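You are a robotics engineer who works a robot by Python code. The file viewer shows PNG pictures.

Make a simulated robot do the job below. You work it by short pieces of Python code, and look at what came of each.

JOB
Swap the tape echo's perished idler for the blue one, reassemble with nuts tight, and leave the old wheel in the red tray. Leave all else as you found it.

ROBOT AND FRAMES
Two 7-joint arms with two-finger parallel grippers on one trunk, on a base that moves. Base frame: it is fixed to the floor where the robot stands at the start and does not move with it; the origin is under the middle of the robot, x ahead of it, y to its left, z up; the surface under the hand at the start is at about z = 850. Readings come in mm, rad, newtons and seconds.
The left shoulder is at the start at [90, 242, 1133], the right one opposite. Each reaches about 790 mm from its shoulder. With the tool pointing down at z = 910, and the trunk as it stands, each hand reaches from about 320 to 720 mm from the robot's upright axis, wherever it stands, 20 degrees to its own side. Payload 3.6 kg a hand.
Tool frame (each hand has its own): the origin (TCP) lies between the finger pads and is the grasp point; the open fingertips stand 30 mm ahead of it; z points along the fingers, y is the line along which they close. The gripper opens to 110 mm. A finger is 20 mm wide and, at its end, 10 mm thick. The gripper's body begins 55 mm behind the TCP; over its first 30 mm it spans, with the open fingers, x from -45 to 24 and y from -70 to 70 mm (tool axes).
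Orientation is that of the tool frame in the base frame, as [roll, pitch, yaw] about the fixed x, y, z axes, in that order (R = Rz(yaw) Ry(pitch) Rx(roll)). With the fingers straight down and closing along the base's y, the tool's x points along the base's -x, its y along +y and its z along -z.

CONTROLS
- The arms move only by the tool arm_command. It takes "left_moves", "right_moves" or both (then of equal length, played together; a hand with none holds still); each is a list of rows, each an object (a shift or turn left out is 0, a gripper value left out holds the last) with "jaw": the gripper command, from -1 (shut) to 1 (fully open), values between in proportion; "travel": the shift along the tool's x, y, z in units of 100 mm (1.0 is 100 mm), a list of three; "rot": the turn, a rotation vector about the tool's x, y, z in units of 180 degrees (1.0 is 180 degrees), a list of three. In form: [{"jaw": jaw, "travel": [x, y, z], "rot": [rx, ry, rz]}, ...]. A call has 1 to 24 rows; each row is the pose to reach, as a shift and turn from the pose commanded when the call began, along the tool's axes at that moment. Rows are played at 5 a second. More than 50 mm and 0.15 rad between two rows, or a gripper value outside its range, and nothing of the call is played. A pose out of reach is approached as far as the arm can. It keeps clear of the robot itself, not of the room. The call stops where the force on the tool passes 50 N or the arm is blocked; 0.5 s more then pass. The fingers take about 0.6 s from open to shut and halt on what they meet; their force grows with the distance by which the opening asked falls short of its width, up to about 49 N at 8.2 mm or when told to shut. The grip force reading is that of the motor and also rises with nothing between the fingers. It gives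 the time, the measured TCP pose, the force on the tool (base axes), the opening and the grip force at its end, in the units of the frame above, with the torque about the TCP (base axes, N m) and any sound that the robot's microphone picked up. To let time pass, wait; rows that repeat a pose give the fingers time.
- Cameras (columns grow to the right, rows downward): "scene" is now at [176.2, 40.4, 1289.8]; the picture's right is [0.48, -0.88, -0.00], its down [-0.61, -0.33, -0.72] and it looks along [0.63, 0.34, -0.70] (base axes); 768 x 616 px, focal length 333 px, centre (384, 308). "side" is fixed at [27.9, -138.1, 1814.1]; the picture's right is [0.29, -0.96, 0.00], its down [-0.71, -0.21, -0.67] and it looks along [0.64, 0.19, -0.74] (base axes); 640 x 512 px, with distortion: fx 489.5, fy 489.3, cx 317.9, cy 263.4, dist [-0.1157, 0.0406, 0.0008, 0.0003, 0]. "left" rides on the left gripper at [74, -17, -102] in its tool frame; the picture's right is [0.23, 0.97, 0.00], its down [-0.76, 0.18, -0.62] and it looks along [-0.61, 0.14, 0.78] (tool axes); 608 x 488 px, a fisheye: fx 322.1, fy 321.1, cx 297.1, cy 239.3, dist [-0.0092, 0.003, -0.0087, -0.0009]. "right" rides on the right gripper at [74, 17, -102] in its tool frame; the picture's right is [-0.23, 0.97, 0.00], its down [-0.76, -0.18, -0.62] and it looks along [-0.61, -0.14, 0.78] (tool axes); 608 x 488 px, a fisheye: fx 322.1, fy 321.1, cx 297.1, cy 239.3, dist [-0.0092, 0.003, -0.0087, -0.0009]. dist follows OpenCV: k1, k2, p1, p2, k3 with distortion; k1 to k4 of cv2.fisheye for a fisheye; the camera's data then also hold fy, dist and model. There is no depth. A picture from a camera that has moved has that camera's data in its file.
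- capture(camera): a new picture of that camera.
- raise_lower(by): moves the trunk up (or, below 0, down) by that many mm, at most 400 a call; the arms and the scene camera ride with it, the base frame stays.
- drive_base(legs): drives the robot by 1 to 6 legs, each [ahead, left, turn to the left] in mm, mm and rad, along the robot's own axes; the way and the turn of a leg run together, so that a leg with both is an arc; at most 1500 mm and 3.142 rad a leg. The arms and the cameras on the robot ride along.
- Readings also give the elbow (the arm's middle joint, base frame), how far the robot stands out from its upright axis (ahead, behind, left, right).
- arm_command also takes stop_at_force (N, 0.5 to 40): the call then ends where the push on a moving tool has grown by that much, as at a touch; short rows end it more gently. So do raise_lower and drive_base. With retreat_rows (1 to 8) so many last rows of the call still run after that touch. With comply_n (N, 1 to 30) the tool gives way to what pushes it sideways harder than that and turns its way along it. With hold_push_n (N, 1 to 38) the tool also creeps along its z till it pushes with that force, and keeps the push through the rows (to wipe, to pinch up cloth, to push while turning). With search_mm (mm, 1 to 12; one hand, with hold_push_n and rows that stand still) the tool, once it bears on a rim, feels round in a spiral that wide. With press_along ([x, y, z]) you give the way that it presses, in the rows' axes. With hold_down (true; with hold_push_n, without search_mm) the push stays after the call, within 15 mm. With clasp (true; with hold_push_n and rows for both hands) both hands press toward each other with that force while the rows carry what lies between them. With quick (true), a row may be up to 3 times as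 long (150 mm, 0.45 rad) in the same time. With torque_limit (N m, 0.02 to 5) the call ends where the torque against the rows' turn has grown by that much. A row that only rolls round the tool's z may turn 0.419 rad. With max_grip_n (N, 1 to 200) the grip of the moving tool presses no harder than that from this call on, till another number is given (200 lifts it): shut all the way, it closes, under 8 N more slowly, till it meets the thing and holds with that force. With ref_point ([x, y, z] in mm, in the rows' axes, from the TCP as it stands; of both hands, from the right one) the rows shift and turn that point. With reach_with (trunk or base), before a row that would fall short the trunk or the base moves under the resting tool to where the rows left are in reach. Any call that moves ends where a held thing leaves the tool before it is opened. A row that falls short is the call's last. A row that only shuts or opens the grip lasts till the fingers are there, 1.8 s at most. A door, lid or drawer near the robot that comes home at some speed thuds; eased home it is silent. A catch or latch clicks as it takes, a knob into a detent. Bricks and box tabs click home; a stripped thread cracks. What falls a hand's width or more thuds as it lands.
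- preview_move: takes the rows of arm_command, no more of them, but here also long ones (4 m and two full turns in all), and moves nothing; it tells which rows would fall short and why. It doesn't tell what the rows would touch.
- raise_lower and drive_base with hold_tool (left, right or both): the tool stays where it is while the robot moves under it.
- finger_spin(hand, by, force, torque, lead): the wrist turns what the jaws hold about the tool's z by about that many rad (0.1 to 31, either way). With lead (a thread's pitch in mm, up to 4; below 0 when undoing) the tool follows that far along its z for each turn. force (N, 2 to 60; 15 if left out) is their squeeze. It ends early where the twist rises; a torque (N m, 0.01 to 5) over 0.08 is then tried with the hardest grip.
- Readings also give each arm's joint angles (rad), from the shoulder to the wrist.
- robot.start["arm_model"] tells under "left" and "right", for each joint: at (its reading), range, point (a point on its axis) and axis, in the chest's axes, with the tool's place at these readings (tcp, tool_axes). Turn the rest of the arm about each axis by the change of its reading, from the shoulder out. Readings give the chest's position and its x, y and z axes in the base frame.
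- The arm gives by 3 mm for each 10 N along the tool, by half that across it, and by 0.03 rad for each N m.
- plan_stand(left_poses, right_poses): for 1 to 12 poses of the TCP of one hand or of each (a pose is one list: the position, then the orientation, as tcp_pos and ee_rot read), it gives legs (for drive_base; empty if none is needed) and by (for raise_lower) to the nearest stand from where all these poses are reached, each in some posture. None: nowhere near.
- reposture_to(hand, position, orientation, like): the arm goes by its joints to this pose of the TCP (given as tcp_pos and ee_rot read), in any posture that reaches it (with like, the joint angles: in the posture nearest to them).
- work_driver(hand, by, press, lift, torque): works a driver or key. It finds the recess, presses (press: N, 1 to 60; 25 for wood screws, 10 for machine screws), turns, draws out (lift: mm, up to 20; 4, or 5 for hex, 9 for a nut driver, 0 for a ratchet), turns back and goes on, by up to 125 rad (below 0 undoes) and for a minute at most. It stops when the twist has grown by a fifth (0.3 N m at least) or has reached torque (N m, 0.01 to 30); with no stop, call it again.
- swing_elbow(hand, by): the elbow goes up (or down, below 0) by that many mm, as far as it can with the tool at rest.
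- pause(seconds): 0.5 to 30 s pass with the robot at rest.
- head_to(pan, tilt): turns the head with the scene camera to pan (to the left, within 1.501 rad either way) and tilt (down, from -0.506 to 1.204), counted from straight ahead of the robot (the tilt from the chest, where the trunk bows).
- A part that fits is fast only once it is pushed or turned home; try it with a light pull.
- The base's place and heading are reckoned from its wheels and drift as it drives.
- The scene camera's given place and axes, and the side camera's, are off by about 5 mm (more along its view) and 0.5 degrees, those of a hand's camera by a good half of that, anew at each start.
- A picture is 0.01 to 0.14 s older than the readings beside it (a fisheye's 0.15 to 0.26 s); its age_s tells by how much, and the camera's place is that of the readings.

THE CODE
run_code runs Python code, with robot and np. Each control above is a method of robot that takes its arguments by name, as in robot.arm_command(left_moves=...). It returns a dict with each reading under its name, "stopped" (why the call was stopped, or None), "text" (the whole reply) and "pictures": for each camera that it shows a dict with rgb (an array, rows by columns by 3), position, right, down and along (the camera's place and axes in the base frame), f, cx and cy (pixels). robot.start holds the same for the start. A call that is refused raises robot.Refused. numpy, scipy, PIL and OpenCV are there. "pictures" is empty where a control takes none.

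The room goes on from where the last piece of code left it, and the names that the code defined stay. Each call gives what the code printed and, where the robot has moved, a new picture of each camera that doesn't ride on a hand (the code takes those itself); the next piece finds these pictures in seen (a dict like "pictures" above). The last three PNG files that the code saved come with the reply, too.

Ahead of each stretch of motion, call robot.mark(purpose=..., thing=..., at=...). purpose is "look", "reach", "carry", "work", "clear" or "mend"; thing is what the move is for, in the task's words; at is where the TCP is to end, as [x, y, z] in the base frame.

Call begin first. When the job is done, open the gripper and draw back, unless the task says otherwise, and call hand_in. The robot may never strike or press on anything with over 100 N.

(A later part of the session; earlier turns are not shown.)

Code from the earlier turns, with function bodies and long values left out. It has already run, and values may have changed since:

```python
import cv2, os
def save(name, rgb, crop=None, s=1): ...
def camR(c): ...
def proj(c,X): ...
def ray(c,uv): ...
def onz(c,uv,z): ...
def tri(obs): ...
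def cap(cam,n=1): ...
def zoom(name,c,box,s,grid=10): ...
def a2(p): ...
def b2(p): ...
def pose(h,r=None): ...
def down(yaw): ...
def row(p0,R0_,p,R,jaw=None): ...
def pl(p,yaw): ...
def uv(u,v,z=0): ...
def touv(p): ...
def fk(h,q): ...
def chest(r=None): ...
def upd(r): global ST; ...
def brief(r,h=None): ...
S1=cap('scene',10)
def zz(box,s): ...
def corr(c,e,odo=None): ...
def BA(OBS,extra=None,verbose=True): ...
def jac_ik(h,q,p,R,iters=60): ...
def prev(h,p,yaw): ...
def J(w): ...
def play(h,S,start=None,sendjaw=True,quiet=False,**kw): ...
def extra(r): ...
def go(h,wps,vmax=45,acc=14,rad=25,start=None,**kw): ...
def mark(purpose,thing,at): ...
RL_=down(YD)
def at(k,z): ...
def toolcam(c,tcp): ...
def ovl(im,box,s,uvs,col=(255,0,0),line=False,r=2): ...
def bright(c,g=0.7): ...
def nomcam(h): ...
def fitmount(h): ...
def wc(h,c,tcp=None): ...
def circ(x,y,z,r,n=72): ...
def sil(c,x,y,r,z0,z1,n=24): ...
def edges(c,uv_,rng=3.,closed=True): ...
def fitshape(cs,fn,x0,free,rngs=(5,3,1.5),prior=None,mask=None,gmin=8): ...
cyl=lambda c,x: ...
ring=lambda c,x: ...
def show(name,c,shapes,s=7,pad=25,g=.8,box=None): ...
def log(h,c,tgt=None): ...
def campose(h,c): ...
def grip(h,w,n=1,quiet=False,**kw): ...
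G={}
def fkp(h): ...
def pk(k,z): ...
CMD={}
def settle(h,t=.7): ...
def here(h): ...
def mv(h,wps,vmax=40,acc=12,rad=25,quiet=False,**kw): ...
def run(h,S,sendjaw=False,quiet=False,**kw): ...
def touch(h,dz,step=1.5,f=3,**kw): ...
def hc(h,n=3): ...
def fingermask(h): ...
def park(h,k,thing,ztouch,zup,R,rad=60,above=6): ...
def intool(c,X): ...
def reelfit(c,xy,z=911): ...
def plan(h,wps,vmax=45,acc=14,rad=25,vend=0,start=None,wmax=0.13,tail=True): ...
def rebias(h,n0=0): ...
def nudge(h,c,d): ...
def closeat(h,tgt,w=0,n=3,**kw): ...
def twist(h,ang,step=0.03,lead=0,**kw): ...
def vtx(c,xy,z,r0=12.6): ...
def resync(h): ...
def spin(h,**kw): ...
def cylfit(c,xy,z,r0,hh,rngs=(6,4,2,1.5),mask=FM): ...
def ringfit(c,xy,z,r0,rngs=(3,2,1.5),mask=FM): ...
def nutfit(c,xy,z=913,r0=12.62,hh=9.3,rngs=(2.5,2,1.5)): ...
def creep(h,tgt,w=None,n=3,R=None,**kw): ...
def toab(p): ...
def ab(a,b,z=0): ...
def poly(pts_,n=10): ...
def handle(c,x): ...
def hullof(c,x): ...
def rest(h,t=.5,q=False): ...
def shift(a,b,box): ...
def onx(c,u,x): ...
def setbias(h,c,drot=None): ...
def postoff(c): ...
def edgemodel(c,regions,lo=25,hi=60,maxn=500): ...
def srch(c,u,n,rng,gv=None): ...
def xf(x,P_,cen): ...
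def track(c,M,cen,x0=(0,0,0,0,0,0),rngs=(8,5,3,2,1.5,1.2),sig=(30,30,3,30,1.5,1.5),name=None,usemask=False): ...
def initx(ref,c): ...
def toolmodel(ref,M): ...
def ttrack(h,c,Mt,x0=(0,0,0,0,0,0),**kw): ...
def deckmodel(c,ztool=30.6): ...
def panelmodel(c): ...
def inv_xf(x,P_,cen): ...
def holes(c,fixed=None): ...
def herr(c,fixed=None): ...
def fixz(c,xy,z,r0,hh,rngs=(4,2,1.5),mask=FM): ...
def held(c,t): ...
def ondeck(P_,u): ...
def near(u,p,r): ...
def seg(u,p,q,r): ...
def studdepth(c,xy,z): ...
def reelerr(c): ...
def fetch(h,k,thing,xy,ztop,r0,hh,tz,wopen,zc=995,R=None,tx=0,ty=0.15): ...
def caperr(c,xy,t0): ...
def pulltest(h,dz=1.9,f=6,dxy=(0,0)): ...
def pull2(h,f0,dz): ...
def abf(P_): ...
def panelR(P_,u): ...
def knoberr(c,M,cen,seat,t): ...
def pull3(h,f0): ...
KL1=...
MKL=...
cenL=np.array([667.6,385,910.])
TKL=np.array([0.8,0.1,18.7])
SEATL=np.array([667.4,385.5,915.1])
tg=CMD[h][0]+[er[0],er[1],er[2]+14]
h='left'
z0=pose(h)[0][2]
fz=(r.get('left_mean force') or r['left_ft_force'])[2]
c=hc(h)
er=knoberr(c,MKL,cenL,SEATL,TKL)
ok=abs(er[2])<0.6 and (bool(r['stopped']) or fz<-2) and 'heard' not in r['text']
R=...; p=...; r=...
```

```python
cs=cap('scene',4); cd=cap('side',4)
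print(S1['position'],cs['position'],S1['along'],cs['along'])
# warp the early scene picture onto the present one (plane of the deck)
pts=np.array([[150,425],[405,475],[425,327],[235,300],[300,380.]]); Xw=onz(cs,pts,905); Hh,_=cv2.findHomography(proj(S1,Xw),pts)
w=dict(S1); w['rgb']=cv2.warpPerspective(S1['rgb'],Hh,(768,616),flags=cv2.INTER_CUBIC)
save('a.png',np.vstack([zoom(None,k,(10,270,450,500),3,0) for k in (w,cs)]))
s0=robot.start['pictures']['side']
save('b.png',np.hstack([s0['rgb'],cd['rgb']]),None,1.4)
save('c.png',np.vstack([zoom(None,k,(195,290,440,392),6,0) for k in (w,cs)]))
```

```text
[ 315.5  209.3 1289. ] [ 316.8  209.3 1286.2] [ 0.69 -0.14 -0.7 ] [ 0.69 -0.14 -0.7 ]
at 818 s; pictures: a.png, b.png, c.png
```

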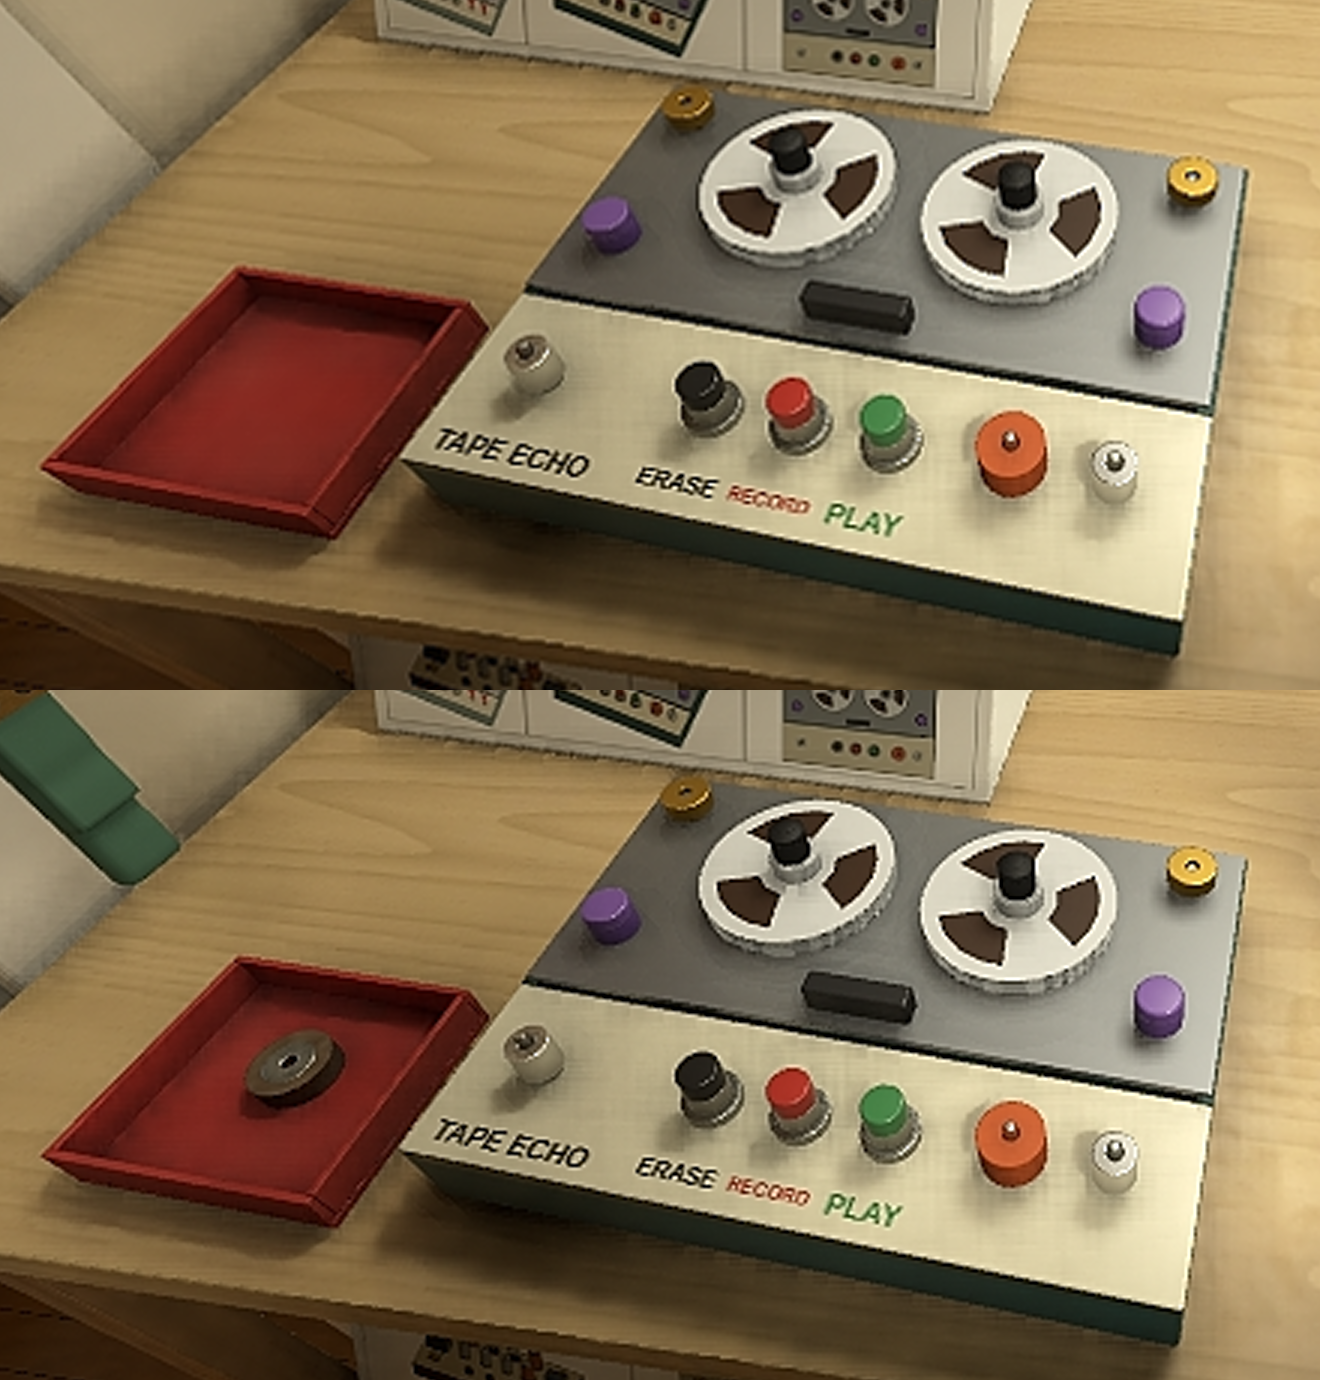

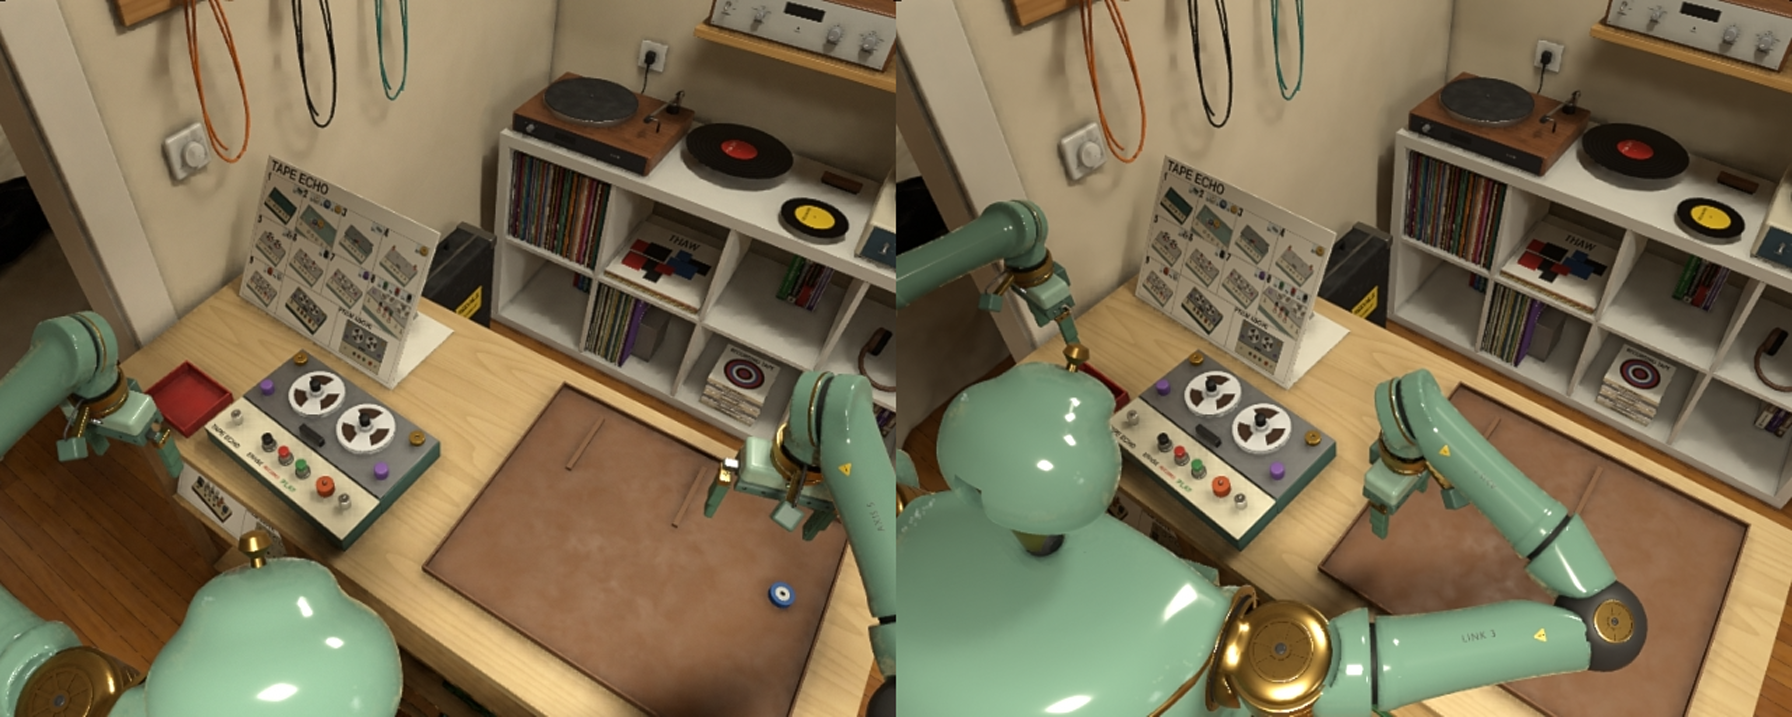

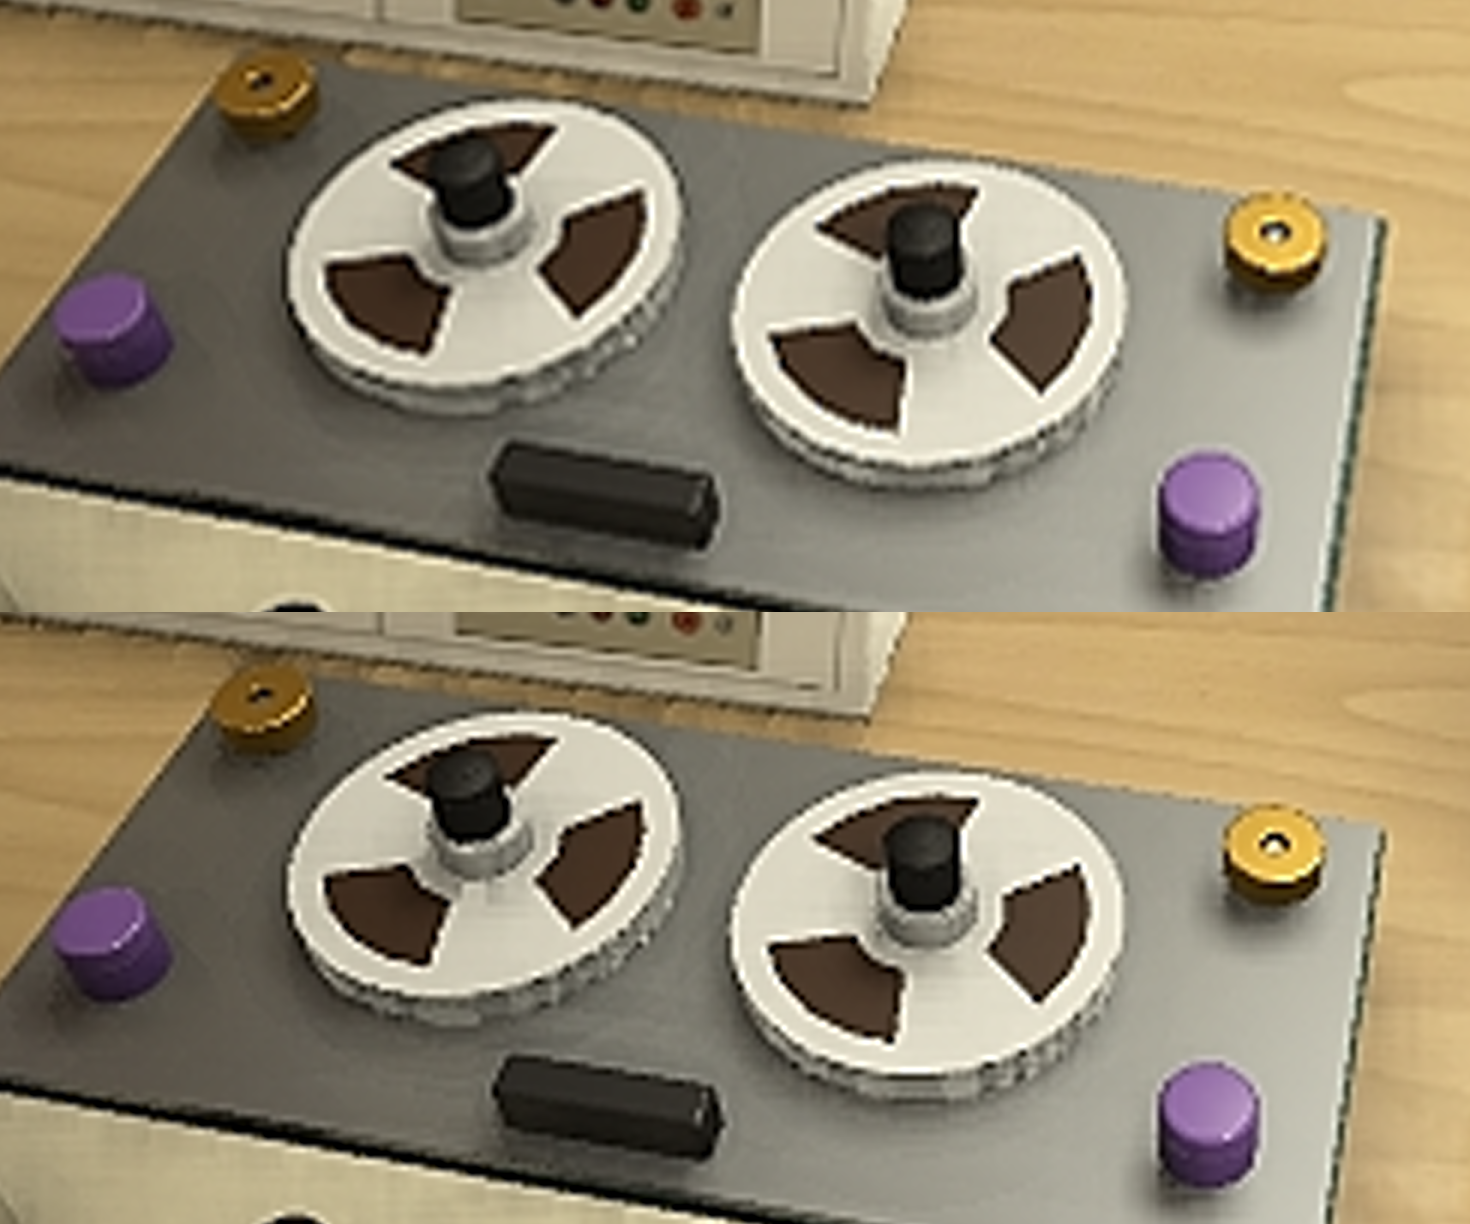

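Request:
hand_in()

```text
Handed in.
```

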